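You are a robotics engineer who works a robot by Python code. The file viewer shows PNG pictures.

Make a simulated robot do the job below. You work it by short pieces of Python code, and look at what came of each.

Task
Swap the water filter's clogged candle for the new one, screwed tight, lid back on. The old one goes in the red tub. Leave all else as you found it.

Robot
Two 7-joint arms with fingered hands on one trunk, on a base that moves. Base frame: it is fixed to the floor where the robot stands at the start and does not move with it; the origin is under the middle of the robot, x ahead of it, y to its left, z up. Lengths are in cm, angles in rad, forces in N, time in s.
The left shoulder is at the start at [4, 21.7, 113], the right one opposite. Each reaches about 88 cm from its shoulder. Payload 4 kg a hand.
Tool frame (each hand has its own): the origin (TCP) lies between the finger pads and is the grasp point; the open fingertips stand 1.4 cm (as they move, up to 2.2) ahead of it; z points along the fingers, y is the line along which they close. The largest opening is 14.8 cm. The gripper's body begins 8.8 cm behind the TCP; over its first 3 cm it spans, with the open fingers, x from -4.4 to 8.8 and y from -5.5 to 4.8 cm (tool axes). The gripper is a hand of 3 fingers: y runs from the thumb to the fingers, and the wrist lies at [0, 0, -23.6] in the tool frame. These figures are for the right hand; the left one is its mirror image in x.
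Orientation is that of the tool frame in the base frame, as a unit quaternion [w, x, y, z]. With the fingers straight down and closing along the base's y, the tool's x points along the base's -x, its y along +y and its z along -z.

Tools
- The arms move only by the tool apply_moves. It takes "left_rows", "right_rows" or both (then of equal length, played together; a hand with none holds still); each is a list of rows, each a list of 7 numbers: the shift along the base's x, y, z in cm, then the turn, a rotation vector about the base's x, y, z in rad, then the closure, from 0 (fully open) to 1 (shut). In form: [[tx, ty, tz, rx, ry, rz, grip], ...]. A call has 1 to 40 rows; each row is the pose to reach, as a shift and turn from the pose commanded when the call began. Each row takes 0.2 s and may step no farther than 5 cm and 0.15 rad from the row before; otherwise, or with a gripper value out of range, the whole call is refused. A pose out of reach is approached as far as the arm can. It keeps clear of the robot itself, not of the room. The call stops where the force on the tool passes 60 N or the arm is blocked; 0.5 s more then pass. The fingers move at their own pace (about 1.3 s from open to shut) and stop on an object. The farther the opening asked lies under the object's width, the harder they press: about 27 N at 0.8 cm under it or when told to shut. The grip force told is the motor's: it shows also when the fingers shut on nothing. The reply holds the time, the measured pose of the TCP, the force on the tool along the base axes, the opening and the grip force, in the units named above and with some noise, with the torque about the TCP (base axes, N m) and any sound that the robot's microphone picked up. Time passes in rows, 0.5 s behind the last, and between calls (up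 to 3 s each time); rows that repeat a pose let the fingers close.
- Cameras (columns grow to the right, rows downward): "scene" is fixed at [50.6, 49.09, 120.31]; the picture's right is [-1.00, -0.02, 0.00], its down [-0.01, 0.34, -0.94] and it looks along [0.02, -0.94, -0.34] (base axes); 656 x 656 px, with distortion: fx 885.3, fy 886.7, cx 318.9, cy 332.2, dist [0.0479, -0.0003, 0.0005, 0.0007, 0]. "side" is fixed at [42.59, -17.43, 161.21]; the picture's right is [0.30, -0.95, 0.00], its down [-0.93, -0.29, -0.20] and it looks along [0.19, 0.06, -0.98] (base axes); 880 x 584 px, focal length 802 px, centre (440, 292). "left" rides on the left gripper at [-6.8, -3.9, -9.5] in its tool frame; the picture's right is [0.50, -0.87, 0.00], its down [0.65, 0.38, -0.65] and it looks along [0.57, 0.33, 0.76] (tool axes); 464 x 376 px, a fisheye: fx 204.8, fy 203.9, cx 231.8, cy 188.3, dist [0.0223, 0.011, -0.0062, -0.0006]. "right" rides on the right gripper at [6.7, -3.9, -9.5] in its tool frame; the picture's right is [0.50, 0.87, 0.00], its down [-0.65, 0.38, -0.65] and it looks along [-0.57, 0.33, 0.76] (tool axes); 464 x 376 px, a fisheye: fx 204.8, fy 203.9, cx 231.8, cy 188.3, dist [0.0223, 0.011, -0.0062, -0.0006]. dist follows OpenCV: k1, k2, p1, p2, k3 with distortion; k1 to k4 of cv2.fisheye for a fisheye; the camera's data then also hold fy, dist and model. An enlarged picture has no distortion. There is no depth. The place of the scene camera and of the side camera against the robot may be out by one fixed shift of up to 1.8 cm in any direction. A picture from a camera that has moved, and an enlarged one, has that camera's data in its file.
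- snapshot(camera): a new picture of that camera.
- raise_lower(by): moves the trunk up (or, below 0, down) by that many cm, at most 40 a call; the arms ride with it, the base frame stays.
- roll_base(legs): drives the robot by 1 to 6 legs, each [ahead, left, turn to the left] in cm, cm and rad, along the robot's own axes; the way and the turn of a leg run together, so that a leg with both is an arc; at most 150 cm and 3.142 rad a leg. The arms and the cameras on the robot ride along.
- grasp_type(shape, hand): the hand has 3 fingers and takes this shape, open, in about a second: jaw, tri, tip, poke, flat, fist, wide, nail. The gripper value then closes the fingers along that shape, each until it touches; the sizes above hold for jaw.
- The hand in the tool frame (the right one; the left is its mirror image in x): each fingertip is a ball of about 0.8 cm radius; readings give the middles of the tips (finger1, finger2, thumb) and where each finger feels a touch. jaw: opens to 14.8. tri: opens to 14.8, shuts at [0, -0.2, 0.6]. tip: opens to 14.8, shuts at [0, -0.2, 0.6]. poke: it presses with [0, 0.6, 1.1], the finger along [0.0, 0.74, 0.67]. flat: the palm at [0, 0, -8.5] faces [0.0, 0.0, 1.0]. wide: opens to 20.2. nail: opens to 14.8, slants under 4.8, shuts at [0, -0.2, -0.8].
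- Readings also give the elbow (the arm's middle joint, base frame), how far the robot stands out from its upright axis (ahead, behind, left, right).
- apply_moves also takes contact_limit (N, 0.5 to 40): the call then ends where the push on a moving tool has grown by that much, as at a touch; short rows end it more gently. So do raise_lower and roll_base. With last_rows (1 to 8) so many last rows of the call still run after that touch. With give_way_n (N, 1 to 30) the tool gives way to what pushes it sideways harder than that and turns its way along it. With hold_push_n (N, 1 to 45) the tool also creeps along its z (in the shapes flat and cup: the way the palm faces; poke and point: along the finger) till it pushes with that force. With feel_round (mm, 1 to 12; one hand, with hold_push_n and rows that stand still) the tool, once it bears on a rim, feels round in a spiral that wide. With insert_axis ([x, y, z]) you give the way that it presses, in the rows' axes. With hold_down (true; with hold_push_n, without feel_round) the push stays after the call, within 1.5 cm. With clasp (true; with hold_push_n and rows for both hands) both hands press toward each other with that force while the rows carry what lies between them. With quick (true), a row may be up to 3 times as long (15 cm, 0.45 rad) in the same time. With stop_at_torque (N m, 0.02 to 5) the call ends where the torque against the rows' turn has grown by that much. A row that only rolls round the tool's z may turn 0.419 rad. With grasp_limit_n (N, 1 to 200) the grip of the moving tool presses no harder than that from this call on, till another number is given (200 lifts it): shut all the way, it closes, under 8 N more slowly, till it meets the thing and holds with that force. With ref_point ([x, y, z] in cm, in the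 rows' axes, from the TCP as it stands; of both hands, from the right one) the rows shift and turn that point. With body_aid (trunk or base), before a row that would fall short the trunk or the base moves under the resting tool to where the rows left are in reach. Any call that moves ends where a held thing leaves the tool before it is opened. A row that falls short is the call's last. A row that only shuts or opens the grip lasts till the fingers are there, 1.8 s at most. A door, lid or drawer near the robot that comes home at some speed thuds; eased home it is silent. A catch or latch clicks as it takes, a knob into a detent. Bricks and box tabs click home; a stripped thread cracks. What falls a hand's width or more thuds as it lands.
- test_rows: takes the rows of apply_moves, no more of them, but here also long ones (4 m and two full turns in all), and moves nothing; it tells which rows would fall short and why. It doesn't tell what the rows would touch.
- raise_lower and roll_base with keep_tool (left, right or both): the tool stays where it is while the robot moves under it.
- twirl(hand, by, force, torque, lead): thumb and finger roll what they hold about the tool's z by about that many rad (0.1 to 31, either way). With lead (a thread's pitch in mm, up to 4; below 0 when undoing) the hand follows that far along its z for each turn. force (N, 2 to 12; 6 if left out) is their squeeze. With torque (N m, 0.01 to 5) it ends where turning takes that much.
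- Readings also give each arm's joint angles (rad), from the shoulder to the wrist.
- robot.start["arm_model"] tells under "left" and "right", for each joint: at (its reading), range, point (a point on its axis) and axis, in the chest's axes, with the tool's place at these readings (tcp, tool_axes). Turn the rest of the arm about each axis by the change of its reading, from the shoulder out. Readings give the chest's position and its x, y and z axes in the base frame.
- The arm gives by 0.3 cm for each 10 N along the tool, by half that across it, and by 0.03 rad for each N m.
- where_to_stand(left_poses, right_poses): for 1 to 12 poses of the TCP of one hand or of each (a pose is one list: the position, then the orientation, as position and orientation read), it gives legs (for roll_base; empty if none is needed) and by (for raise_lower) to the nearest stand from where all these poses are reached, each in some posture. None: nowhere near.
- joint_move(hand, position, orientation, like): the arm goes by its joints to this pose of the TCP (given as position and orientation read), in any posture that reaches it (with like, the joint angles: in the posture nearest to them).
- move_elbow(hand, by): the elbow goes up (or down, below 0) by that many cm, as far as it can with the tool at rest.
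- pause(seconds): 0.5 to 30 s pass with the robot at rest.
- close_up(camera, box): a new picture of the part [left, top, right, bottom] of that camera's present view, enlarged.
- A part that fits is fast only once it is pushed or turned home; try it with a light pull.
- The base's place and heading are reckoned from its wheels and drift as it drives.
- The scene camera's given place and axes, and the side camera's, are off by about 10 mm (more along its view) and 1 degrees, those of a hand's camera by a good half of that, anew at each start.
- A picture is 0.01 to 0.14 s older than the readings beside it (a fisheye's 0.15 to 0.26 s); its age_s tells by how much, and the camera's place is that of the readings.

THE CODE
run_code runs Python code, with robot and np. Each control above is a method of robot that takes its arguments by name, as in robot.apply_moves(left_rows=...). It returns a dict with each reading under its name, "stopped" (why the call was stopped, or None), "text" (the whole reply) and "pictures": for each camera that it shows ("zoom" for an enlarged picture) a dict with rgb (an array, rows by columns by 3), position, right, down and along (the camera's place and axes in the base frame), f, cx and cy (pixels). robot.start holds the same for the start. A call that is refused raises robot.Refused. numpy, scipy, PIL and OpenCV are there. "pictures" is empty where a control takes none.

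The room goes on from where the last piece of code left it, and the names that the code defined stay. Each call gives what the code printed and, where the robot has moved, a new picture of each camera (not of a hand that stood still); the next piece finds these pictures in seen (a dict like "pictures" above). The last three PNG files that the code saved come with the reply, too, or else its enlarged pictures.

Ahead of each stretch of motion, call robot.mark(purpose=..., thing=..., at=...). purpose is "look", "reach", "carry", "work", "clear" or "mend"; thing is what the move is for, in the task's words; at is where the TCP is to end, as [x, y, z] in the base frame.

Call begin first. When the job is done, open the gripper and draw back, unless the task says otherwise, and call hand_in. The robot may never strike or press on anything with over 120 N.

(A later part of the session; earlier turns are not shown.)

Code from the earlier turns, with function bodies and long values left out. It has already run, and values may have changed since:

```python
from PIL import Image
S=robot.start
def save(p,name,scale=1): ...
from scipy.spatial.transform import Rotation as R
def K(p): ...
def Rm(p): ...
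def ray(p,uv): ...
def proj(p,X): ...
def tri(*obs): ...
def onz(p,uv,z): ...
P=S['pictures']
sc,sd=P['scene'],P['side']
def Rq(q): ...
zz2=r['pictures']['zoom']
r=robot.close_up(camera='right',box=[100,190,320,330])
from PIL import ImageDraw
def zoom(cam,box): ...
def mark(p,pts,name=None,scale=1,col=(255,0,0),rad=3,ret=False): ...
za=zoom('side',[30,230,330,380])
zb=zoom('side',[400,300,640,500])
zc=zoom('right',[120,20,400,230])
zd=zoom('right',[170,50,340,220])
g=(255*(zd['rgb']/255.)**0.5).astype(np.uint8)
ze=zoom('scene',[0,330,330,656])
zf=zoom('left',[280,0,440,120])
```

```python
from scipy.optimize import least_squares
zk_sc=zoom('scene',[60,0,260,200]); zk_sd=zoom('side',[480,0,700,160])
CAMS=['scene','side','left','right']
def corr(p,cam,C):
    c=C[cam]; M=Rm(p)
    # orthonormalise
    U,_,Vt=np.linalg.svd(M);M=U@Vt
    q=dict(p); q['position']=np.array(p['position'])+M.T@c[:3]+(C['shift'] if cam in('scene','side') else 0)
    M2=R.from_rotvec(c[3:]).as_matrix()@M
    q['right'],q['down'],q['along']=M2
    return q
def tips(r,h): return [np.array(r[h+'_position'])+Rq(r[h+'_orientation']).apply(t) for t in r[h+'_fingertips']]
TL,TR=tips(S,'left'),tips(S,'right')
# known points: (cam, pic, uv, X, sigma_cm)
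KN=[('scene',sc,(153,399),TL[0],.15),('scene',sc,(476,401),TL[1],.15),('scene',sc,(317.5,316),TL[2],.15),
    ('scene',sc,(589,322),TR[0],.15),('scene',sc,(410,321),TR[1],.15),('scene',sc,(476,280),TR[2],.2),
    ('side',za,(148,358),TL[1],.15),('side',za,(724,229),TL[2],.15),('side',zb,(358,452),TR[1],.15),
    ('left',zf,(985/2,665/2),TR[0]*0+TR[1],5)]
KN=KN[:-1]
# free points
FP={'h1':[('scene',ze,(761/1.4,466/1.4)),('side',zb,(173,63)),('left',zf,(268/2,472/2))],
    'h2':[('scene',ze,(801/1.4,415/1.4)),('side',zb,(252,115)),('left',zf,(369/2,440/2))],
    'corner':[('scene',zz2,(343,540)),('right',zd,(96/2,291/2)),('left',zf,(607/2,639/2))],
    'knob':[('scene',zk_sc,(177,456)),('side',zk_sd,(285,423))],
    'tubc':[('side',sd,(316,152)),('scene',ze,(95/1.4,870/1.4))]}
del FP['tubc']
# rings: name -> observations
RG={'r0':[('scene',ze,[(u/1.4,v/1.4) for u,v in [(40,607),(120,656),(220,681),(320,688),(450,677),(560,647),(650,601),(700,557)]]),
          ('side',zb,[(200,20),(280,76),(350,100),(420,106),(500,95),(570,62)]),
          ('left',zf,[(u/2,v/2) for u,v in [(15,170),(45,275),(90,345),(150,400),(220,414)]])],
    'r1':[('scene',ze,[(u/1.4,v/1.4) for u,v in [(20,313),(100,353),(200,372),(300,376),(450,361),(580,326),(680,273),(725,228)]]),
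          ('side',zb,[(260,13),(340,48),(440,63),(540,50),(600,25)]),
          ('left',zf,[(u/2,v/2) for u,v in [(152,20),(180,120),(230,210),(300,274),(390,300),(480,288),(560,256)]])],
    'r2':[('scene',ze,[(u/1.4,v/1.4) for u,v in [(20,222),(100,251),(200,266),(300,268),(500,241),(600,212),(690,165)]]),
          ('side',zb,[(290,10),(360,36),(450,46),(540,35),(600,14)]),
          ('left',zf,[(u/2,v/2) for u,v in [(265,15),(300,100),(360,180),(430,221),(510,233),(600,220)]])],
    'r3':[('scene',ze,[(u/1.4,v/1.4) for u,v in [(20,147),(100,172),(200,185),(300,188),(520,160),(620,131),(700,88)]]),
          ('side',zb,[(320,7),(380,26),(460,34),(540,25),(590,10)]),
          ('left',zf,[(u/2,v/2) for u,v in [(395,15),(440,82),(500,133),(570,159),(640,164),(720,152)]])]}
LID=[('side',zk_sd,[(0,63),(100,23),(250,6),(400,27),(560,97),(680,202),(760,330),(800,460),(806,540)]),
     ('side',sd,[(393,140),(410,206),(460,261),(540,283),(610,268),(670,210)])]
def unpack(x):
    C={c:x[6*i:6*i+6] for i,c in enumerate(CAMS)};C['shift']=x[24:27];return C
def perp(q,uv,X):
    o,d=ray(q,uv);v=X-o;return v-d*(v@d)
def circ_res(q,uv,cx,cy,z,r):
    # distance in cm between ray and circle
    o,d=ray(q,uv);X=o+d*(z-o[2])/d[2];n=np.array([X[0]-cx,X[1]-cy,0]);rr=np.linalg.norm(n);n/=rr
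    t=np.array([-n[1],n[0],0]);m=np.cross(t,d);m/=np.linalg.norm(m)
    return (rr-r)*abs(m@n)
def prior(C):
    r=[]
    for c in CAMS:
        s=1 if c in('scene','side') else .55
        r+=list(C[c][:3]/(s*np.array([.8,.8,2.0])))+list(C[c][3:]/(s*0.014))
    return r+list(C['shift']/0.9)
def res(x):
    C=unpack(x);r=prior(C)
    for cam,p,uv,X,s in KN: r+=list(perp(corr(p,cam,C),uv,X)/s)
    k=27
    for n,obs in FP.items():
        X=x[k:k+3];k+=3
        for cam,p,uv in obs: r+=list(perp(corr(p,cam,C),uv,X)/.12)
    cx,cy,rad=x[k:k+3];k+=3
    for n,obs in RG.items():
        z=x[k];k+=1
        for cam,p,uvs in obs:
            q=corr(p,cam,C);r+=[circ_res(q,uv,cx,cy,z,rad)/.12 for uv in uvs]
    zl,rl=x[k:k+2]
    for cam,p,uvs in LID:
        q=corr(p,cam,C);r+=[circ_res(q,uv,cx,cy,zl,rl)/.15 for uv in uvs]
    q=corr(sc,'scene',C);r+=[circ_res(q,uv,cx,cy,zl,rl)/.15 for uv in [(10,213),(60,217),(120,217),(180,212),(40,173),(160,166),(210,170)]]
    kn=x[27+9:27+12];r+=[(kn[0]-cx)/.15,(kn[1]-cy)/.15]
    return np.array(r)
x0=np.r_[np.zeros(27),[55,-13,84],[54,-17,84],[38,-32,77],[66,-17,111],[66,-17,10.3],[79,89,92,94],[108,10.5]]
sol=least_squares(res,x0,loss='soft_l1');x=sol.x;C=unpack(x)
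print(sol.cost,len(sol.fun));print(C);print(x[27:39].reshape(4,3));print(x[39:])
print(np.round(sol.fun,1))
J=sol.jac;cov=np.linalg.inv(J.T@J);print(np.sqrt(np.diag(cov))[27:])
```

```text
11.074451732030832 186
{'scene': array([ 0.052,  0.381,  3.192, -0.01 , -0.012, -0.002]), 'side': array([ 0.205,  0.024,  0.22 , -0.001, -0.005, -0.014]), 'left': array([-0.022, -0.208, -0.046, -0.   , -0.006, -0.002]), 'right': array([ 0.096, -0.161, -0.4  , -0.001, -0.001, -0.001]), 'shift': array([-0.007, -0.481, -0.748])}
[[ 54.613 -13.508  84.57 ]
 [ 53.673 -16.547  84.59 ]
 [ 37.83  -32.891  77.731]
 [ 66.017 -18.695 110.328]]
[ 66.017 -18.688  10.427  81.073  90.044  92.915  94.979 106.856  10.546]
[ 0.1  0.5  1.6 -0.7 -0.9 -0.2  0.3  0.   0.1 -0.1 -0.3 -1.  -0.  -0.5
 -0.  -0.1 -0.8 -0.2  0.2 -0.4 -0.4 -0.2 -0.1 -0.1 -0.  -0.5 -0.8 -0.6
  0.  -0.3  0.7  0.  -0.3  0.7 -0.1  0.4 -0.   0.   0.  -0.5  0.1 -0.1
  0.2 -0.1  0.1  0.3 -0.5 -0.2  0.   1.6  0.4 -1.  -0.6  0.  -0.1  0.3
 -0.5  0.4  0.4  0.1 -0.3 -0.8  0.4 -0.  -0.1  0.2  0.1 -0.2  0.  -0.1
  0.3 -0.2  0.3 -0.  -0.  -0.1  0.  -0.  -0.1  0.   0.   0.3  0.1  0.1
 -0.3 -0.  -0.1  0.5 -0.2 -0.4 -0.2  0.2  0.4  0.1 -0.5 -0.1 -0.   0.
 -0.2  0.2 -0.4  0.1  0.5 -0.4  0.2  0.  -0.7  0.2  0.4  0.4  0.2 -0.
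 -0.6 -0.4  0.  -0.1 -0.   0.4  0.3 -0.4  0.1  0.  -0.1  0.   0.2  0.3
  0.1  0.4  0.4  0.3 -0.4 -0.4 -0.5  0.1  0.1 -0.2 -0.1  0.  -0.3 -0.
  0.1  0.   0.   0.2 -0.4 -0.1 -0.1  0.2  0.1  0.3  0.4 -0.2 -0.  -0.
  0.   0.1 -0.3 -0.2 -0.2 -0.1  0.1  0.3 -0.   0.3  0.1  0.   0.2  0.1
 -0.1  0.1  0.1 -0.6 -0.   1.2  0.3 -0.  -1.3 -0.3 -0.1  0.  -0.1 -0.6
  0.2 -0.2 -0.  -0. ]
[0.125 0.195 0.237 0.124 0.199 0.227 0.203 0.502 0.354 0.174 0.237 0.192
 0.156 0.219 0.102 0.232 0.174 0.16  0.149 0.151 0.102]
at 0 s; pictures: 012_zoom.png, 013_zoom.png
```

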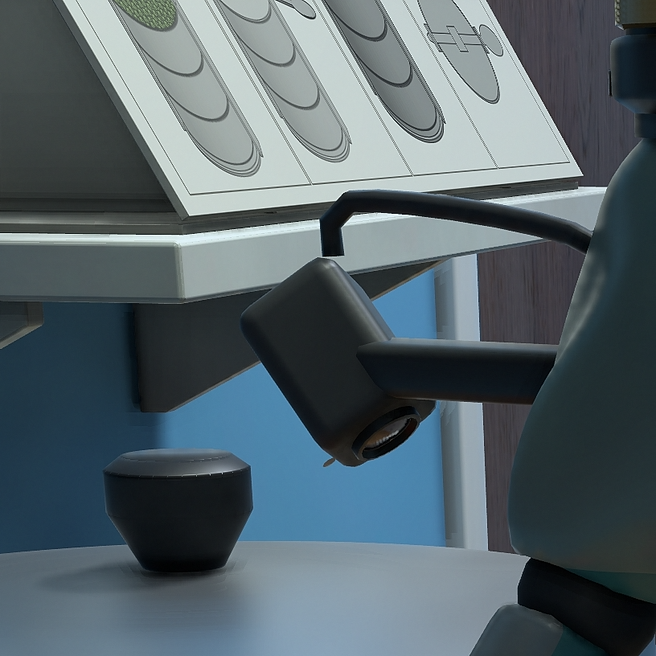

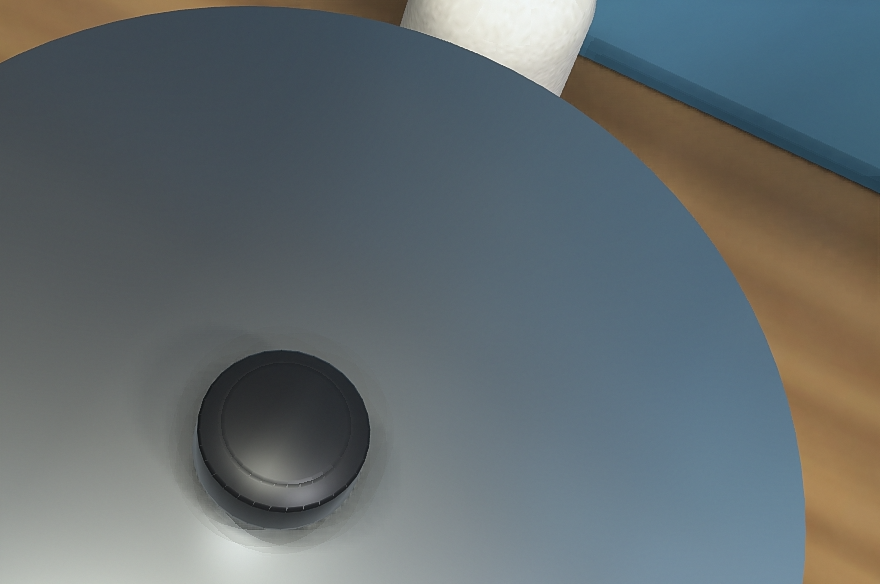

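```python
cs=lambda p:corr(p,'side',C); cc=lambda p:corr(p,'scene',C)
q=cs(zk_sd)
az=[]
for uv in [(401,27),(408,3),(560,96),(594,22)]:
    o,d=ray(q,uv);az.append(np.arctan2(d[1],d[0]));print(uv,np.degrees(az[-1]),[onz(q,uv,z) for z in (78,84,90)])
half=(az[0]-az[2])/2;print(o,np.degrees(half),[ (r_, o[:2]+r_/np.sin(half)*np.array([np.cos((az[0]+az[2])/2),np.sin((az[0]+az[2])/2)])) for r_ in (2,2.25,2.5,2.75)])
print('back edge',onz(q,(580,56),78),onz(q,(879,192),78),onz(cs(sd),(780,88),78))
print('front edge',onz(cs(za),(0,172),78),onz(cs(za),(775,583),78),onz(cs(zb),(300,583),78))
for z in (83,84,85): print('tub',z,[onz(cs(sd),uv,z) for uv in [(174,92),(322,158),(396,8)]], onz(cc(ze),(100/1.4,865/1.4),z))
q=cc(zk_sc)
for uv in [(105,472),(252,470),(177,450),(140,570),(227,570),(108,512),(252,510)]:
    o,d=ray(q,uv);t=(np.array([66,-18.7])-o[:2])@d[:2]/(d[:2]@d[:2]);print('knob',uv,o+t*d)
down=[0,0,1,0]
for poses in ([[66,-18.7,109.3]+down],[[66,-18.7,115]+down,[66,-18.7,101]+down],[[66,-18.7,120]+down,[66,-18.7,101]+down,[88,-20.5,88]+down,[75,10,90]+down]):
    print(robot.where_to_stand(right_poses=poses)['text']);print(robot.where_to_stand(left_poses=poses)['text'])
```

```text
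(401, 27) -1.1115671911619123 [array([ 94.903, -19.115,  78.   ]), array([ 91.092, -19.041,  84.   ]), array([ 87.281, -18.967,  90.   ])]
(408, 3) -1.0952630172817428 [array([ 95.759, -19.116,  78.   ]), array([ 91.885, -19.042,  84.   ]), array([ 88.012, -18.968,  90.   ])]
(560, 96) -6.9854617979621745 [array([ 94.04 , -24.396,  78.   ]), array([ 90.292, -23.937,  84.   ]), array([ 86.544, -23.478,  90.   ])]
(594, 22) -7.0553569919951515 [array([ 96.781, -24.799,  78.   ]), array([ 92.833, -24.31 ,  84.   ]), array([ 88.885, -23.822,  90.   ])]
[ 42.664 -18.101 160.242] 2.936947303400131 [(2, array([ 81.601, -20.857])), (2.25, array([ 86.468, -21.201])), (2.5, array([ 91.335, -21.546])), (2.75, array([ 96.202, -21.89 ]))]
back edge [ 95.533 -24.661  78.   ] [ 93.712 -34.521  78.   ] [ 91.757 -42.848  78.   ]
front edge [49.479 28.831 78.   ] [43.543 -2.523 78.   ] [ 39.664 -22.476  78.   ]
tub 83 [array([70.348, 18.741, 83.   ]), array([67.868,  1.792, 83.   ]), array([86.086, -0.444, 83.   ])] [68.149  1.122 83.   ]
tub 84 [array([69.989, 18.264, 84.   ]), array([67.542,  1.534, 84.   ]), array([85.524, -0.673, 84.   ])] [67.65   2.392 84.   ]
tub 85 [array([69.631, 17.787, 85.   ]), array([67.216,  1.276, 85.   ]), array([84.962, -0.901, 85.   ])] [67.15   3.661 85.   ]
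knob (105, 472) [ 67.481 -18.31  110.011]
knob (252, 470) [ 64.432 -19.035 109.974]
knob (177, 450) [ 65.972 -18.707 110.44 ]
knob (140, 570) [ 66.923 -18.466 107.866]
knob (227, 570) [ 65.101 -18.902 107.804]
knob (108, 512) [ 67.485 -18.309 109.151]
knob (252, 510) [ 64.486 -19.024 109.106]
legs: [[15.0, 0.0, 0.0]]
by: 0.0
legs: [[15.0, -15.0, 0.0], [0.0, 0.0, -0.262]]
by: 0.0
legs: [[15.0, 0.0, 0.0]]
by: 10.0
legs: [[15.0, -15.0, 0.0], [0.0, 0.0, -0.262]]
by: 10.0
legs: [[15.0, -7.5, 0.0], [0.0, 0.0, 1.047]]
by: 0.0
legs: [[15.0, -7.5, 0.0], [0.0, 0.0, -1.047]]
by: 0.0
at 0 s; pictures: scene, side
```

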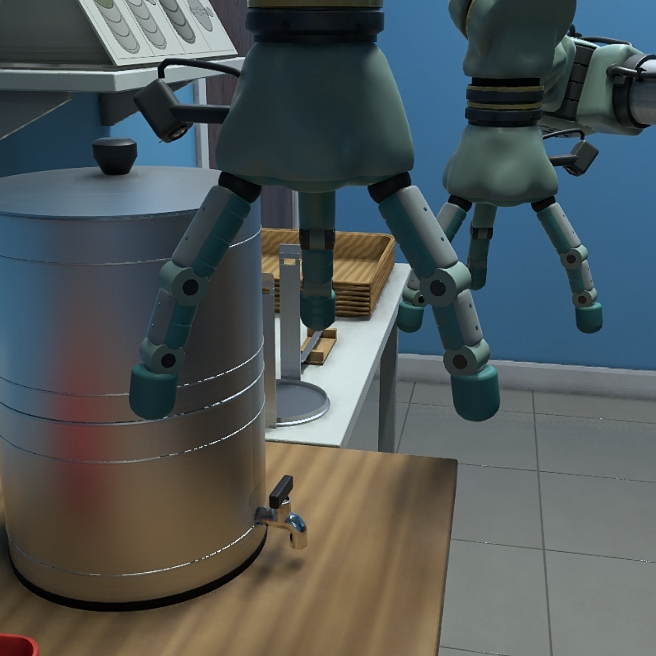

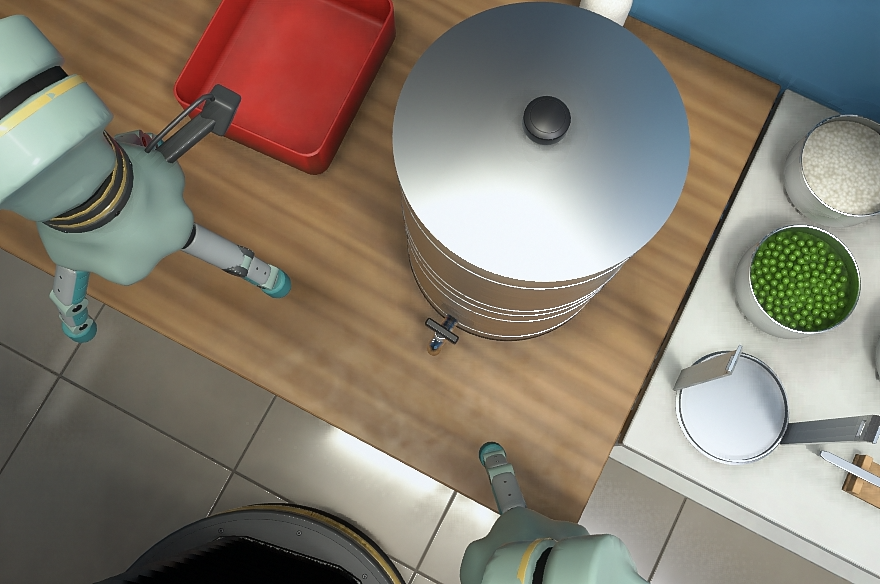

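```python
AM=S['arm_model']
def fk(h,q):
    m=AM[h];Rr=np.eye(3);t=np.zeros(3);pts=[]
    for i in range(7):
        p=np.array(m['point'][i]);a=np.array(m['axis'][i]);pts.append(Rr@p+t)
        Ri=R.from_rotvec(a/np.linalg.norm(a)*(q[i]-m['at'][i])).as_matrix()
        t=t+Rr@(p-Ri@p);Rr=Rr@Ri
    return Rr@np.array(m['tcp'])+t, Rr@np.array(m['tool_axes']).T, np.array(pts)
def Rz(a): return R.from_rotvec([0,0,a]).as_matrix()
RD=np.diag([-1.,1,-1])
def ik(h,base,X,yaw,q0,w=0.02):
    bx,by,th,cz=base;Rb=Rz(th);o=np.array([bx,by,cz])+Rb@[0.45,0,0]
    Xl=Rb.T@(np.array(X)-o);Rl=Rb.T@Rz(yaw)@RD
    rg=np.array(AM[h]['range']);q0=np.clip(q0,rg[:,0]+.021,rg[:,1]-.021)
    def f(q):
        p,Rt,_=fk(h,q);return np.r_[p-Xl,20*R.from_matrix(Rt@Rl.T).as_rotvec(),w*(q-q0)]
    s=least_squares(f,q0,bounds=(rg[:,0]+.02,rg[:,1]-.02));pts=fk(h,s.x)[2]
    return s.x,np.linalg.norm(s.fun[:6]),o+Rb@pts[3]
def track(h,base,wps,q0,n=8):
    q=np.array(q0);prev=wps[0]
    for wp in wps:
        worst=0
        for s in np.linspace(0,1,n+1)[1:]:
            v=np.array(prev)*(1-s)+np.array(wp)*s;q,e,el=ik(h,base,v[:3],v[3],q);worst=max(worst,e)
        print(h,np.array(wp),'err %.2f'%worst,'q',np.round(q,2),'elbow',np.round(el,0));prev=wp
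    return q
base=(18.5,-11,0.38,124)
track('left',base,[[64.1,13,114,.38],[66,-18.7,115,-.3],[66,-18.7,109.8,-.3],[66,-18.7,113,-.3],[52,22,113,.3]],S['left_joint angles'])
track('right',base,[[62.4,-21.8,107,.38],[54,-38,114,0.1],[66,-18.7,113,0],[66,-18.7,102,0],[66,-18.7,102,5.0],[66,-18.7,120,5.0],[77,9,118,5],[77,9,92,5],[77,9,100,5],[87.5,-21.3,100,5],[87.5,-21.3,88,5],[87.5,-21.3,120,5],[66,-18.7,120,5]],S['right_joint angles'])
print('tiffin',tri((cc(sc),(290,246)),(cs(sd),(876,428))), tri((cc(sc),(268,275)),(cs(sd),(736,360))))
o,d=ray(cc(zk_sc),(180,246));print('shelf corner',[o+d*(y-o[1])/d[1] for y in(-37,-40,-45)])
for z in (20,25,30): print(z,[np.round(np.hypot(*onz(cs(sd),uv,z)[:2]),1) for uv in [(130,565),(190,520),(260,504),(330,518),(400,572)]],[np.round(onz(cs(sd),uv,z)[:2],1) for uv in [(215,541),(260,538),(360,575)]])
qd=corr(zd,'right',C);print('leg',onz(qd,(226/2,163/2),0),onz(qd,(238/2,178/2),0),onz(qd,(735/2,663/2),0),onz(qd,(706/2,685/2),0))
for z in (15,20,25): print('low shelf',z,onz(qd,(218/2,227/2),z),onz(qd,(500/2,493/2),z),onz(qd,(750/2,730/2),z))
```

```text
left [ 64.1   13.   114.     0.38] err 0.00 q [ 1.91  0.3  -1.67  1.48 -1.88  1.95 -1.04] elbow [ 43.  31. 136.]
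left [ 66.  -18.7 115.   -0.3] err 2.00 q [ 1.94 -0.38 -1.57  1.06 -1.81  1.87 -1.4 ] elbow [ 49.   7. 136.]
left [ 66.  -18.7 109.8  -0.3] err 1.97 q [ 1.81 -0.38 -1.57  1.11 -1.92  1.84 -1.34] elbow [ 50.   7. 132.]
left [ 66.  -18.7 113.   -0.3] err 1.90 q [ 1.89 -0.38 -1.57  1.08 -1.85  1.86 -1.37] elbow [ 49.   7. 135.]
left [ 52.   22.  113.    0.3] err 0.00 q [ 1.93  0.72 -1.65  1.96 -1.91  1.98 -1.06] elbow [ 32.  41. 134.]
right [ 62.4  -21.8  107.     0.38] err 0.00 q [ 1.47  1.01 -1.21  2.26 -2.26  2.3   1.99] elbow [ 61. -49. 123.]
right [ 54.  -38.  114.    0.1] err 0.00 q [ 1.64  1.55 -1.02  2.45 -2.08  2.54  1.83] elbow [ 46. -62. 126.]
right [ 66.  -18.7 113.    0. ] err 0.00 q [ 1.6   0.88 -1.18  2.04 -2.33  2.5   2.18] elbow [ 64. -45. 126.]
right [ 66.  -18.7 102.    0. ] err 0.00 q [ 1.31  0.9  -1.17  2.12 -2.44  2.29  2.3 ] elbow [ 63. -46. 119.]
right [ 66.  -18.7 102.    5. ] err 0.00 q [ 1.83  0.92 -1.87  2.12 -2.    1.7  -2.4 ] elbow [ 62. -46. 130.]
right [ 66.  -18.7 120.    5. ] err 0.00 q [ 2.21  0.86 -1.8   1.93 -1.79  2.06 -2.7 ] elbow [ 59. -46. 139.]
right [ 77   9 118   5] err 0.81 q [ 2.01 -0.   -2.03  0.76 -1.57  1.92 -2.98] elbow [ 60. -14. 139.]
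right [77  9 92  5] err 0.17 q [ 1.59  0.02 -2.04  0.84 -1.66  1.48 -2.71] elbow [ 63. -14. 124.]
right [ 77   9 100   5] err 0.00 q [ 1.73  0.04 -2.02  0.9  -1.63  1.6  -2.75] elbow [ 63. -15. 129.]
right [ 87.5 -21.3 100.    5. ] err 1.50 q [ 1.9   0.66 -2.29  1.24 -1.57  1.38 -2.98] elbow [ 65. -38. 132.]
right [ 87.5 -21.3  88.    5. ] err 1.36 q [ 1.63  0.62 -2.23  1.1  -1.57  1.21 -2.98] elbow [ 66. -36. 124.]
right [ 87.5 -21.3 120.    5. ] err 4.81 q [ 2.28  0.64 -2.33  1.3  -1.57  1.62 -2.98] elbow [ 60. -39. 143.]
right [ 66.  -18.7 120.    5. ] err 3.77 q [ 2.46  0.78 -2.17  1.93 -1.53  1.77 -2.67] elbow [ 56. -45. 145.]
tiffin (array([ 54.922, -51.224,  94.775]), [0.02, 0.02]) (array([ 56.839, -39.219,  94.763]), [0.27, 0.27])
shelf corner [array([ 69.847, -37.   , 113.751]), array([ 70.545, -40.   , 113.593]), array([ 71.708, -45.   , 113.328])]
20 [np.float64(28.4), np.float64(28.2), np.float64(28.0), np.float64(28.0), np.float64(28.7)] [array([18.8, 13.9]), array([21.4,  6.8]), array([ 20.6, -11.1])]
25 [np.float64(27.5), np.float64(27.9), np.float64(28.3), np.float64(28.6), np.float64(29.3)] [array([19.6, 12.7]), array([22.2,  5.9]), array([ 21.3, -11.3])]
30 [np.float64(26.6), np.float64(27.7), np.float64(28.6), np.float64(29.2), np.float64(29.9)] [array([20.5, 11.6]), array([22.9,  5. ]), array([ 22.1, -11.6])]
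leg [ 43.263 -33.02    0.   ] [ 43.776 -31.436   0.   ] [59.906 55.919  0.   ] [64.731 55.165  0.   ]
low shelf 15 [ 45.898 -31.194  15.   ] [52.836  5.422 15.   ] [62.024 53.338 15.   ]
low shelf 20 [ 45.006 -31.144  20.   ] [51.561  3.454 20.   ] [60.242 48.729 20.   ]
low shelf 25 [ 44.113 -31.093  25.   ] [50.286  1.486 25.   ] [58.46  44.119 25.   ]
at 0 s; pictures: none, as the robot has not moved
```

```python
ql=corr(P['left'],'left',C);qr=corr(P['right'],'right',C)
for nm,q,uvs in (('L a',ql,[(555,290),(570,400),(590,520),(608,640)]),('L b',ql,[(665,235),(730,300),(780,355)]),('R',qr,[(650,130),(720,185),(850,272),(940,325),(1015,378)])):
    for uv in uvs:
        o,d=ray(q,(uv[0]/2.2,uv[1]/2.2));h=d[:2]/np.linalg.norm(d[:2]);t=-(o[:2]@h)
        X=o+d*t/np.linalg.norm(d[:2]);print(nm,uv,'closest',np.round(X,1),'r',np.round(np.hypot(*X[:2]),1))
def ikp(h,base,X,q0):
    # free yaw
    bx,by,th,cz=base;Rb=Rz(th);o=np.array([bx,by,cz])+Rb@[0.45,0,0]
    Xl=Rb.T@(np.array(X)-o);rg=np.array(AM[h]['range']);q0=np.clip(q0,rg[:,0]+.051,rg[:,1]-.051)
    lo=rg[:,0]+.05;hi=rg[:,1]-.05;lo[3]=0.35
    def f(q):
        p,Rt,_=fk(h,q);return np.r_[p-Xl,20*Rt[:2,2],0.02*(q-q0)]
    s=least_squares(f,np.clip(q0,lo+.001,hi-.001),bounds=(lo,hi),max_nfev=40);return s.x,np.linalg.norm(s.fun[:5]),o+Rb@fk(h,s.x)[2][3]
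qL=np.array([1.9,-.2,-1.6,1.1,-1.85,1.85,0]);qR=np.array([1.6,.5,-1.8,1.1,-1.8,1.5,0])
for by in (-3,-8,-13,-18):
  for th in (0,.1,.2,.3,.4):
    b=(19.5+.187*by,by,th,122)
    a=ikp('left',b,[66,-18.7,112],qL);c=ikp('right',b,[88,-21.3,88],qR);c2=ikp('right',b,[91,-21.5,86],qR);t=ikp('right',b,[75,7,90],qR)
    print(by,th,'L knob %.1f q2 %.2f q4 %.2f'%(a[1],a[0][1],a[0][3]),'| new %.1f q4 %.2f far %.1f'%(c[1],c[0][3],c2[1]),'| tub %.1f q2 %.2f q4 %.2f'%(t[1],t[0][1],t[0][3]))
```

```text
L a (555, 290) closest [ 4.8 16.9 -3.7] r 17.5
L a (570, 400) closest [ 5.7 18.  45.9] r 18.9
L a (590, 520) closest [ 5.6 17.9 73.9] r 18.8
L a (608, 640) closest [ 5.5 17.8 92.7] r 18.6
L b (665, 235) closest [  6.4 -17.4  -2.6] r 18.5
L b (730, 300) closest [  7.1 -18.3  38.9] r 19.6
L b (780, 355) closest [  7.6 -18.8  59.1] r 20.3
R (650, 130) closest [ 18.1   5.8 -18.6] r 19.0
R (720, 185) closest [23.2  4.4 36.5] r 23.6
R (850, 272) closest [23.5  4.2 70.7] r 23.8
R (940, 325) closest [21.9  4.9 82.2] r 22.4
R (1015, 378) closest [20.8  5.2 90.2] r 21.4
-3 0 L knob 0.0 q2 -0.24 q4 1.06 | new 1.1 q4 0.35 far 3.2 | tub 0.0 q2 -0.20 q4 0.82
-3 0.1 L knob 0.4 q2 -0.35 q4 0.96 | new 0.0 q4 0.48 far 1.8 | tub 0.0 q2 -0.04 q4 1.00
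-3 0.2 L knob 2.7 q2 -0.35 q4 1.07 | new 0.0 q4 0.78 far 0.5 | tub 0.0 q2 0.11 q4 1.16
-3 0.3 L knob 5.0 q2 -0.35 q4 1.17 | new 0.0 q4 0.97 far 0.0 | tub 0.0 q2 0.26 q4 1.29
-3 0.4 L knob 7.3 q2 -0.35 q4 1.27 | new 0.0 q4 1.11 far 0.0 | tub 0.0 q2 0.40 q4 1.42
-8 0 L knob 0.0 q2 -0.10 q4 1.22 | new 2.0 q4 0.35 far 4.1 | tub 1.0 q2 -0.35 q4 0.56
-8 0.1 L knob 0.0 q2 -0.23 q4 1.09 | new 0.5 q4 0.35 far 2.7 | tub 0.0 q2 -0.25 q4 0.65
-8 0.2 L knob 0.2 q2 -0.35 q4 0.97 | new 0.0 q4 0.62 far 1.3 | tub 0.0 q2 -0.06 q4 0.88
-8 0.3 L knob 2.5 q2 -0.35 q4 1.08 | new 0.0 q4 0.86 far 0.0 | tub 0.0 q2 0.10 q4 1.06
-8 0.4 L knob 4.8 q2 -0.35 q4 1.18 | new 0.0 q4 1.03 far 0.0 | tub 0.0 q2 0.26 q4 1.21
-13 0 L knob 0.0 q2 0.04 q4 1.34 | new 3.1 q4 0.35 far 5.2 | tub 3.8 q2 -0.35 q4 0.64
-13 0.1 L knob 0.0 q2 -0.09 q4 1.22 | new 1.7 q4 0.35 far 3.8 | tub 1.8 q2 -0.35 q4 0.48
-13 0.2 L knob 0.0 q2 -0.22 q4 1.09 | new 0.3 q4 0.35 far 2.4 | tub 0.1 q2 -0.33 q4 0.35
-13 0.3 L knob 0.1 q2 -0.35 q4 0.96 | new 0.0 q4 0.68 far 1.0 | tub 0.0 q2 -0.10 q4 0.70
-13 0.4 L knob 2.4 q2 -0.35 q4 1.07 | new 0.0 q4 0.90 far 0.0 | tub 0.0 q2 0.09 q4 0.92
-18 0 L knob 0.0 q2 0.16 q4 1.43 | new 4.4 q4 0.35 far 6.5 | tub 6.8 q2 -0.35 q4 0.70
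-18 0.1 L knob 0.0 q2 0.03 q4 1.31 | new 3.0 q4 0.35 far 5.1 | tub 4.7 q2 -0.35 q4 0.55
-18 0.2 L knob 0.0 q2 -0.10 q4 1.19 | new 1.6 q4 0.35 far 3.6 | tub 2.8 q2 -0.35 q4 0.38
-18 0.3 L knob 0.0 q2 -0.24 q4 1.05 | new 0.2 q4 0.35 far 2.2 | tub 1.4 q2 -0.28 q4 0.35
-18 0.4 L knob 0.4 q2 -0.35 q4 0.95 | new 0.0 q4 0.69 far 0.9 | tub 0.0 q2 -0.19 q4 0.37
at 0 s; pictures: none, as the robot has not moved
```

```python
from scipy.interpolate import CubicSpline, PchipInterpolator
ST=dict(S)
def upd(r,show=True):
    for k,v in r.items():
        if k!='pictures': ST[k]=v
    if show: print(r['text'])
    return r
def pos(h): return np.array(ST[h+'_position'],float)
def rot(h): return Rq(ST[h+'_orientation'])
def yaw_of(h):
    M=rot(h).as_matrix()@RD.T;return np.arctan2(M[1,0],M[0,0])
def tilt_of(h): return rot(h).apply([0,0,1])[:2]
GR={'left':0.,'right':0.}
def curve(pts,n,rnd=0):
    # polyline with rounded corners (radius rnd cm), sampled with a smooth speed profile
    pts=[np.array(p,float) for p in pts];L=[pts[0]]
    for i in range(1,len(pts)-1):
        a,b,c=pts[i-1],pts[i],pts[i+1];r=rnd[i-1] if np.ndim(rnd) else rnd
        la,lc=np.linalg.norm(a-b),np.linalg.norm(c-b)
        p0=b+(a-b)/la*min(r,la*(1 if i==1 else .5));p2=b+(c-b)/lc*min(r,lc*(1 if i==len(pts)-2 else .5))
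        L+=[(1-t)**2*p0+2*t*(1-t)*b+t*t*p2 for t in np.linspace(0,1,12)]
    L.append(pts[-1]);L=np.array(L);s=np.r_[0,np.cumsum(np.linalg.norm(np.diff(L,axis=0),axis=1)+1e-9)]
    u=prof(n);return np.stack([np.interp(u*s[-1],s,L[:,k]) for k in range(3)],1),u
def prof(n,a=0.25):
    t=(np.arange(n)+.5)/n;v=np.minimum(1,np.minimum(t,1-t)/a);v=np.sin(v*np.pi/2);return np.cumsum(v)/v.sum()
def mk(h,wps,n,dyaw=0,grip=None,rnd=4,gspan=(0,1),yspan=(0,1),level=True):
    p0=pos(h);X,u=curve([p0]+list(wps),n,rnd);g0=GR[h];g1=g0 if grip is None else grip
    fix=(R.from_matrix(Rz(yaw_of(h))@RD)*rot(h).inv()).as_rotvec() if level else np.zeros(3)
    rows=[]
    for x,s in zip(X,u):
        sy=np.clip((s-yspan[0])/(yspan[1]-yspan[0]),0,1);sg=np.clip((s-gspan[0])/(gspan[1]-gspan[0]),0,1)
        rv=(R.from_rotvec([0,0,dyaw*sy])*R.from_rotvec(fix*s)).as_rotvec() if abs(dyaw)<3 else np.array([0,0,dyaw*sy])
        rows.append([float(v) for v in np.r_[x-p0,rv,g0+(g1-g0)*sg]])
    a=np.vstack([np.zeros(7),rows]);d=np.diff(a,axis=0)
    print(h,'max step %.2f cm %.3f rad'%(np.linalg.norm(d[:,:3],axis=1).max(),np.linalg.norm(d[:,3:6],axis=1).max()))
    return rows
def go(show=True,**kw):
    r=robot.apply_moves(**kw)
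    for h in('left','right'):
        if kw.get(h+'_rows') is not None: GR[h]=kw[h+'_rows'][-1][6]
    return upd(r,show)
b0=(15.8,-4,0,123);b1=(15.8,-4,.5,123)
track('left',b0,[[67,1.4,113,0],[66,-18.7,116,0],[66,-18.7,109.8,0],[66,-18.7,114,0],[56,14,114,0]],S['left_joint angles'])
q=track('right',b0,[[52.6,-30.3,106.2,0],[52.5,-42,114,-.5]],S['right_joint angles'])
q=track('right',b1,[[66,-18.7,114,0],[66,-18.7,102,0],[66,-18.7,102,4.2],[66,-18.7,120,4.2],[76,8,118,4.2],[76,8,92,4.2],[76,8,100,4.2],[88,-21.3,100,4.2],[88,-21.3,88,4.2],[88,-21.3,119,4.2],[66,-18.7,120,4.2]],q)
```

```text
left [ 67.    1.4 113.    0. ] err 0.00 q [ 1.91  0.3  -1.67  1.48 -1.88  1.95 -1.04] elbow [ 54.  26. 135.]
left [ 66.  -18.7 116.    0. ] err 0.00 q [ 1.95 -0.28 -1.67  0.85 -1.84  2.05 -1.13] elbow [ 52.   5. 136.]
left [ 66.  -18.7 109.8   0. ] err 0.00 q [ 1.84 -0.24 -1.67  0.97 -1.89  1.93 -0.99] elbow [ 53.   6. 132.]
left [ 66.  -18.7 114.    0. ] err 0.00 q [ 1.91 -0.26 -1.67  0.9  -1.86  2.01 -1.08] elbow [ 52.   5. 135.]
left [ 56  14 114   0] err 0.00 q [ 1.97  0.74 -1.61  2.05 -1.86  2.01 -0.92] elbow [ 46.  40. 134.]
right [ 52.6 -30.3 106.2   0. ] err 0.00 q [ 1.48  1.01 -1.2   2.26 -2.26  2.3   1.99] elbow [ 42. -55. 122.]
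right [ 52.5 -42.  114.   -0.5] err 0.00 q [ 1.73  1.25 -1.26  2.04 -2.33  2.56  1.9 ] elbow [ 34. -59. 126.]
right [ 66.  -18.7 114.    0. ] err 0.00 q [ 1.72  1.22 -1.25  2.05 -2.32  2.55  1.93] elbow [ 59. -43. 126.]
right [ 66.  -18.7 102.    0. ] err 0.00 q [ 1.33  1.29 -1.2   2.16 -2.29  2.14  2.19] elbow [ 57. -45. 121.]
right [ 66.  -18.7 102.    4.2] err 0.00 q [ 1.71  1.3  -1.65  2.15 -2.14  1.95 -1.91] elbow [ 57. -45. 125.]
right [ 66.  -18.7 120.    4.2] err 0.00 q [ 2.19  1.18 -1.66  1.94 -2.14  2.49 -2.28] elbow [ 57. -43. 133.]
right [ 76.    8.  118.    4.2] err 0.00 q [ 1.91  0.43 -1.61  1.13 -2.14  2.25 -2.22] elbow [ 64. -16. 135.]
right [76.   8.  92.   4.2] err 0.00 q [ 1.4   0.49 -1.52  1.29 -2.28  1.82 -1.9 ] elbow [ 66. -18. 118.]
right [ 76.    8.  100.    4.2] err 0.00 q [ 1.55  0.5  -1.53  1.32 -2.23  1.96 -1.95] elbow [ 66. -18. 123.]
right [ 88.  -21.3 100.    4.2] err 0.00 q [ 1.6   0.97 -1.62  1.08 -2.15  1.9  -2.63] elbow [ 64. -35. 124.]
right [ 88.  -21.3  88.    4.2] err 0.00 q [ 1.33  0.92 -1.54  0.99 -2.09  1.62 -2.54] elbow [ 64. -33. 117.]
right [ 88.  -21.3 119.    4.2] err 0.00 q [ 2.08  0.81 -1.96  0.81 -2.13  2.26 -2.98] elbow [ 63. -31. 135.]
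right [ 66.  -18.7 120.    4.2] err 0.00 q [ 2.25  1.17 -1.74  1.94 -2.09  2.44 -2.25] elbow [ 57. -43. 133.]
at 0 s; pictures: none, as the robot has not moved
```

```python
robot.mark(purpose='reach',thing="the filter's lid",at=[66,-18.7,116])
upd(robot.raise_lower(by=10),False)
print(pos('left'),pos('right'),ST['chest position'])
L=mk('left',[[50.2,-14.7,116]],9,grip=0.55)
Rr=mk('right',[[36.7,-38,114]],9,dyaw=-0.5,grip=0.42)
print(robot.test_rows(left_rows=L,right_rows=Rr)['text'])
r=go(left_rows=L,right_rows=Rr,show=False);print(r['stopped'],pos('left'),pos('right'))
rA=r
r=upd(robot.roll_base(legs=[[15.9,-3.9,0]]))
```

```text
[ 51.17   5.4  112.82] [ 36.74 -26.34 106.15] [0.64, -0.21, 122.96]
left max step 2.75 cm 0.000 rad
right max step 1.90 cm 0.067 rad
every row is in reach
left fingertips at the last pose, as now bent (base frame): [[57.2, -10.5, 115.6], [43.0, -10.5, 115.6], [50.1, -22.8, 115.6]]
right fingertips at the last pose, as now bent (base frame): [[32.4, -30.9, 113.6], [44.8, -37.7, 113.6], [32.7, -45.1, 113.6]]
None [ 50.15 -14.7  116.14] [ 36.65 -37.99 114.05]
time_s: 7.7
left_position: [66.34, -18.61, 116.28]
left_orientation: [0.001, 0.0, 1.0, -0.002]
left_ft_force: [-0.2, 0.0, 0.4]
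left_torque: [0.03, 0.0, -0.02]
left_width: 6.52
left_gripper_force: 0.1
left_shape: jaw
left_fingertips: [[-3.54, 1.99, 0.64], [3.58, 2.02, 0.56], [-0.01, -4.06, 0.61]]
left_joint angles: [1.977, -0.243, -1.667, 0.922, -1.819, 2.023, -1.082]
left_elbow: [52.33, 6.08, 136.32]
right_position: [52.87, -41.84, 114.15]
right_orientation: [0.0, 0.248, 0.969, 0.0]
right_ft_force: [0.5, 0.5, 0.1]
right_torque: [-0.01, -0.03, 0.0]
right_width: 8.49
right_gripper_force: 0.1
right_shape: jaw
right_fingertips: [[4.35, 2.46, 0.59], [-4.43, 2.53, 0.62], [0.05, -5.04, 0.64]]
right_joint angles: [1.756, 1.25, -1.257, 2.068, -2.323, 2.581, 1.911]
right_elbow: [34.44, -59.18, 126.62]
trunk travel left (down, up): [-40.0, 10.5]
robot x, y, heading: [16.55, -3.7, -0.003]
stands out: [59.4, 27.6, 28.1, 62.9]
chest position: [16.71, -4.2, 122.98]
chest axes: [[1.0, 0.0001, -0.0033], [-0.0001, 1.0, 0.0023], [0.0033, -0.0023, 1.0]]
at 8 s; pictures: scene, right, left, side
```

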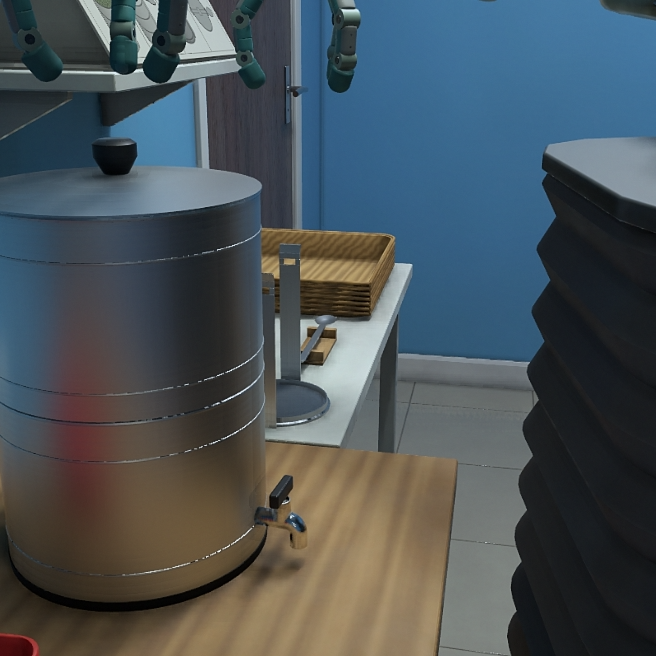

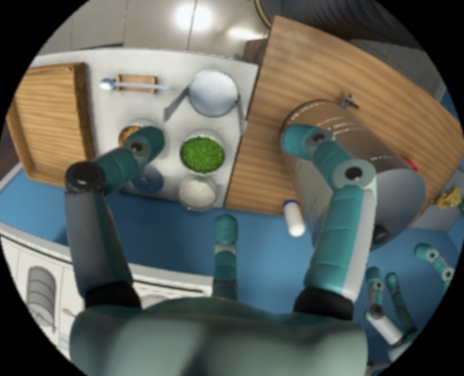

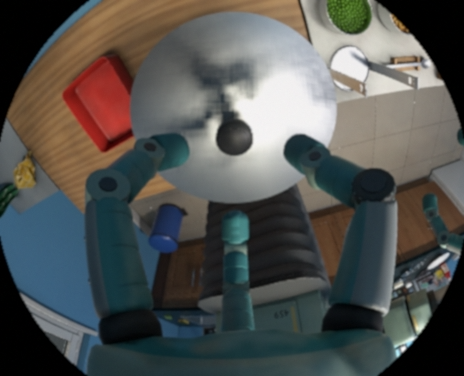

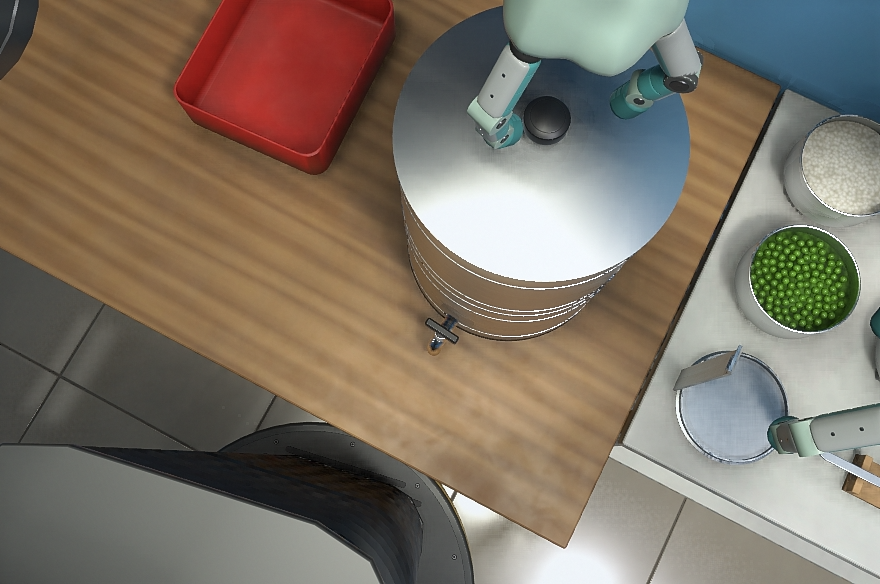

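```python
P1=dict(seen);S1=dict(ST)
zn=zoom('right',[268,185,322,245]);save(zn,'z1.png',2)
zl=zoom('left',[130,60,340,250])
ql=corr(zl,'left',C)
mark(zl,proj(ql,[[66,-18.7,110.3]]+tips(ST,'left')),'z2.png',2)
zs=zoom('side',[440,20,720,200])
mark(zs,proj(cs(zs),[[66,-18.7,110.3]]+tips(ST,'left')),'z3.png',1.3)
print(proj(cc(P1['scene']),tips(ST,'left')+tips(ST,'right')))
print({a:b for a,b in zn.items() if a!='rgb'})
```

```text
[[ 42.386  61.643]
 [148.491  61.594]
 [115.594  58.211]
 [333.378  77.943]
 [251.606  75.502]
 [331.332  73.475]]
{'position': array([ 45.02, -41.99, 123.44]), 'right': array([-0.021,  1.   ,  0.   ]), 'down': array([0.755, 0.015, 0.655]), 'along': array([ 0.655,  0.014, -0.756]), 'f': 1445.2, 'cx': -245.1, 'cy': 24.8, 'age_s': 0.256}
at 8 s; pictures: z1.png, z2.png, z3.png
```

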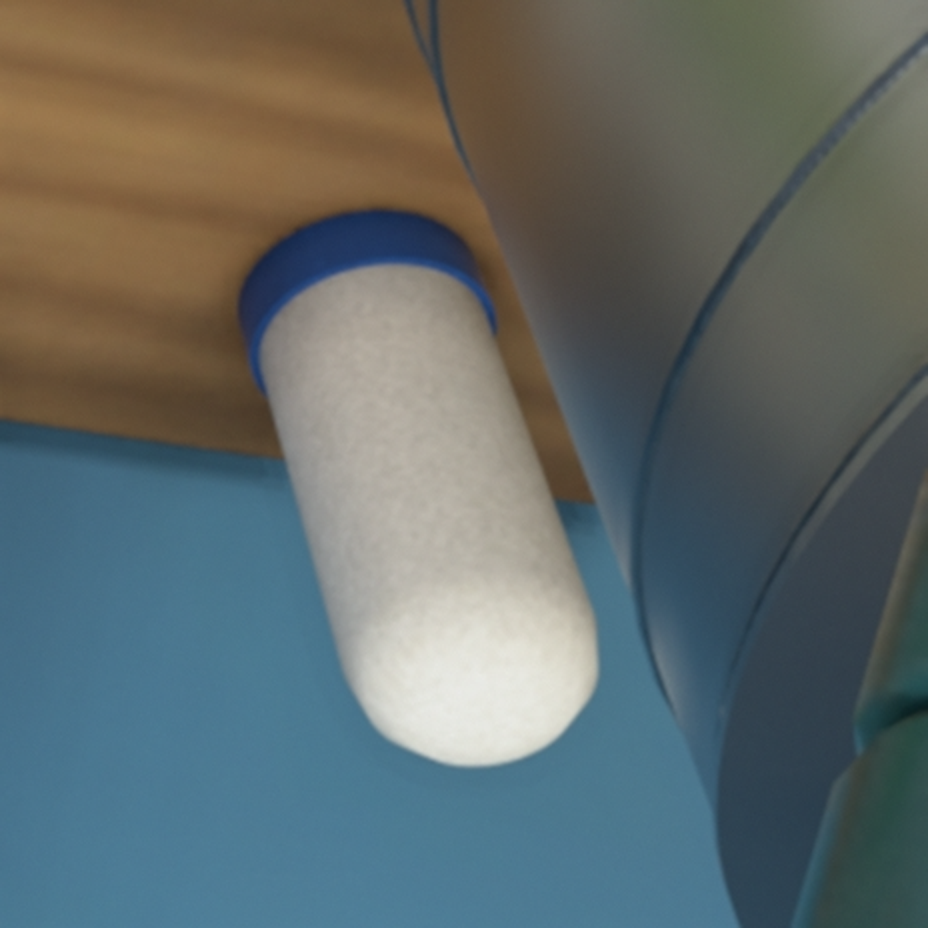

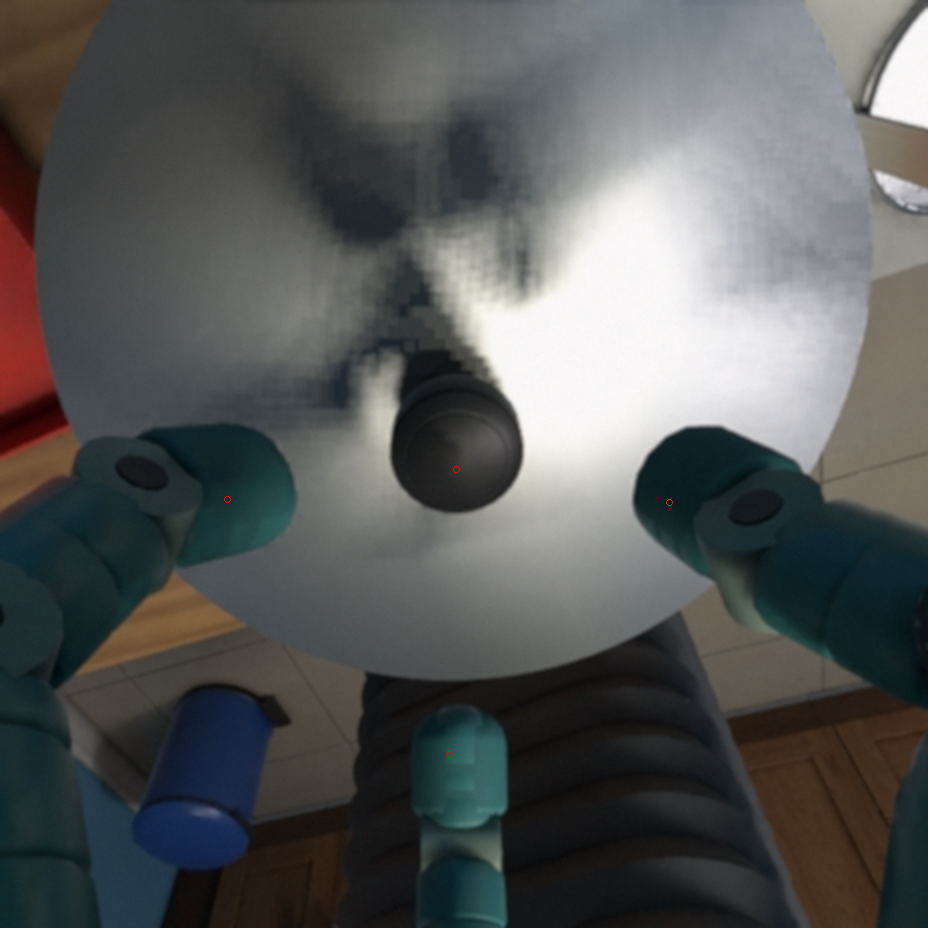

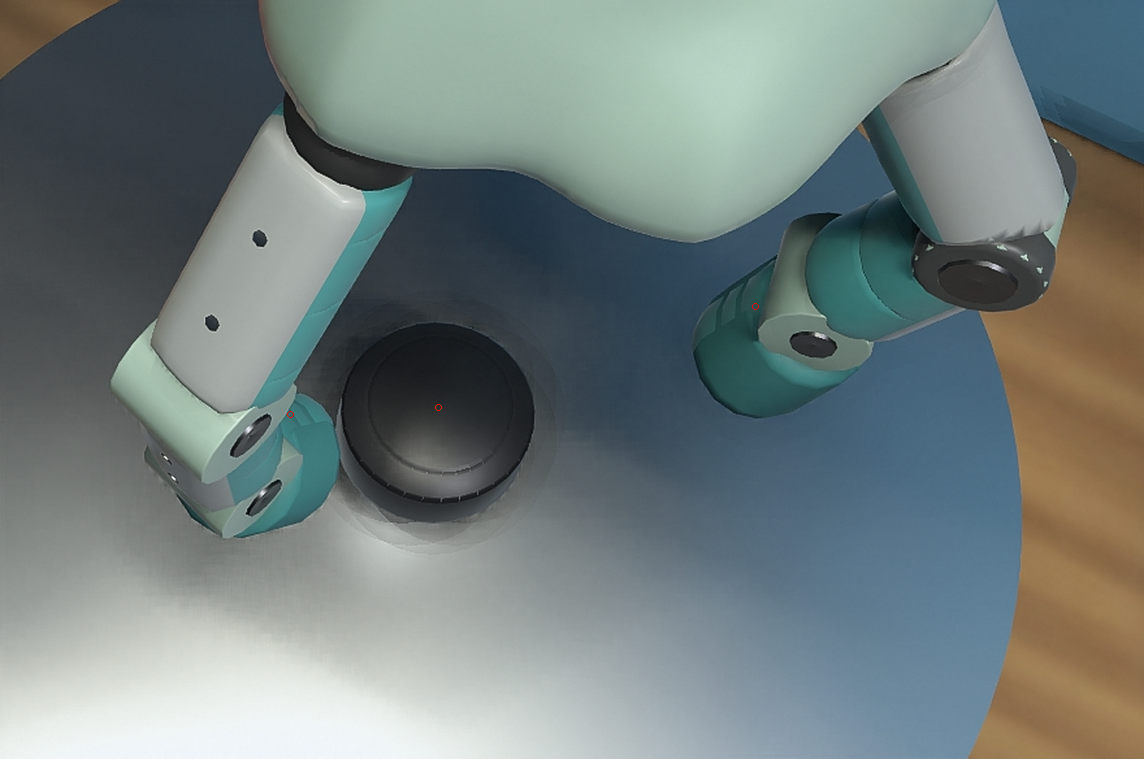

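```python
qn=corr(zn,'right',C);qn['position']=qn['position']-[0.6,0,0]
def azim(q,uv):
    o,d=ray(q,uv);return o,np.arctan2(d[1],d[0])
o1,a1=azim(qn,(300/2,505/2));_,a2=azim(qn,(545/2,470/2))
o2=ray(cs(zk_sd),(401,27))[0];a0=(az[0]+az[2])/2;am=(a1+a2)/2
t=np.linalg.solve(np.array([[np.cos(am),-np.cos(a0)],[np.sin(am),-np.sin(a0)]]),(o2-o1)[:2])
NC=o1[:2]+t[0]*np.array([np.cos(am),np.sin(am)]);print('new candle',NC,'r',t[0]*np.sin((a2-a1)/2),t[1]*np.sin(half))
print('foot front',onz(qn,(345/2,213/2),78))
for uv in [(490,765),(470,680),(598,660),(345,675)]:
    o,d=ray(qn,(uv[0]/2,uv[1]/2));tt=(NC-o[:2])@d[:2]/(d[:2]@d[:2]);print(uv,o+tt*d)
robot.mark(purpose='reach',thing="the filter's lid",at=[66.6,-18.7,109.9])
rows=mk('left',[[66.6,-18.7,113],[66.6,-18.7,109.9]],6,rnd=2)
last=rows[-1][:6]
rows+=[last+[0.72],last+[0.9],last+[0.9]]
r=go(left_rows=rows,grasp_limit_n=20)
```

```text
new candle [ 90.882 -21.514] r 2.513858379185307 2.4767110433978496
foot front [ 87.848 -22.614  78.   ]
(490, 765) [ 91.004 -21.799  90.164]
(470, 680) [ 90.96  -21.696  88.173]
(598, 660) [ 89.893 -19.491  88.461]
(345, 675) [ 91.775 -23.879  87.468]
left max step 1.28 cm 0.001 rad
time_s: 11.5
left_position: [66.76, -18.58, 109.85]
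left_orientation: [0.0, 0.0, 1.0, -0.002]
left_ft_force: [-0.3, -0.6, -0.1]
left_mean force: [-0.16, -0.11, 0.02]
left_torque: [-0.02, 0.0, -0.03]
left_width: 3.76
left_gripper_force: 14.5
left_shape: jaw
left_fingertips: [[-1.77, 0.96, 0.25], [1.82, 0.99, 0.35], [0.08, -2.3, 0.43]]
left_touch: [[-1.21, 0.7, 0.29], [1.29, 0.73, 0.36], [-0.01, -1.64, 0.38]]
left_joint angles: [1.861, -0.216, -1.682, 1.025, -1.855, 1.902, -0.958]
left_elbow: [54.01, 7.0, 132.89]
right_position: [53.01, -41.95, 114.17]
right_orientation: [-0.001, 0.248, 0.969, -0.001]
right_ft_force: [-0.2, 0.4, -0.7]
right_mean force: [0.01, 0.06, -0.08]
right_torque: [-0.01, -0.02, -0.01]
right_width: 8.49
right_gripper_force: 0.0
right_shape: jaw
right_fingertips: [[4.35, 2.46, 0.59], [-4.43, 2.53, 0.62], [0.05, -5.04, 0.64]]
right_joint angles: [1.754, 1.25, -1.257, 2.066, -2.323, 2.581, 1.911]
right_elbow: [34.44, -59.18, 126.62]
left joints allow a turn about the tool's z of: [1.92, -4.363]
trunk travel left (down, up): [-40.0, 10.5]
robot x, y, heading: [16.55, -3.7, -0.003]
stands out: [59.8, 27.6, 27.9, 63.0]
chest position: [16.71, -4.13, 123.04]
chest axes: [[1.0, 0.0001, -0.0043], [-0.0001, 1.0, 0.0026], [0.0043, -0.0026, 1.0]]
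at 11 s; pictures: scene, left, side
```

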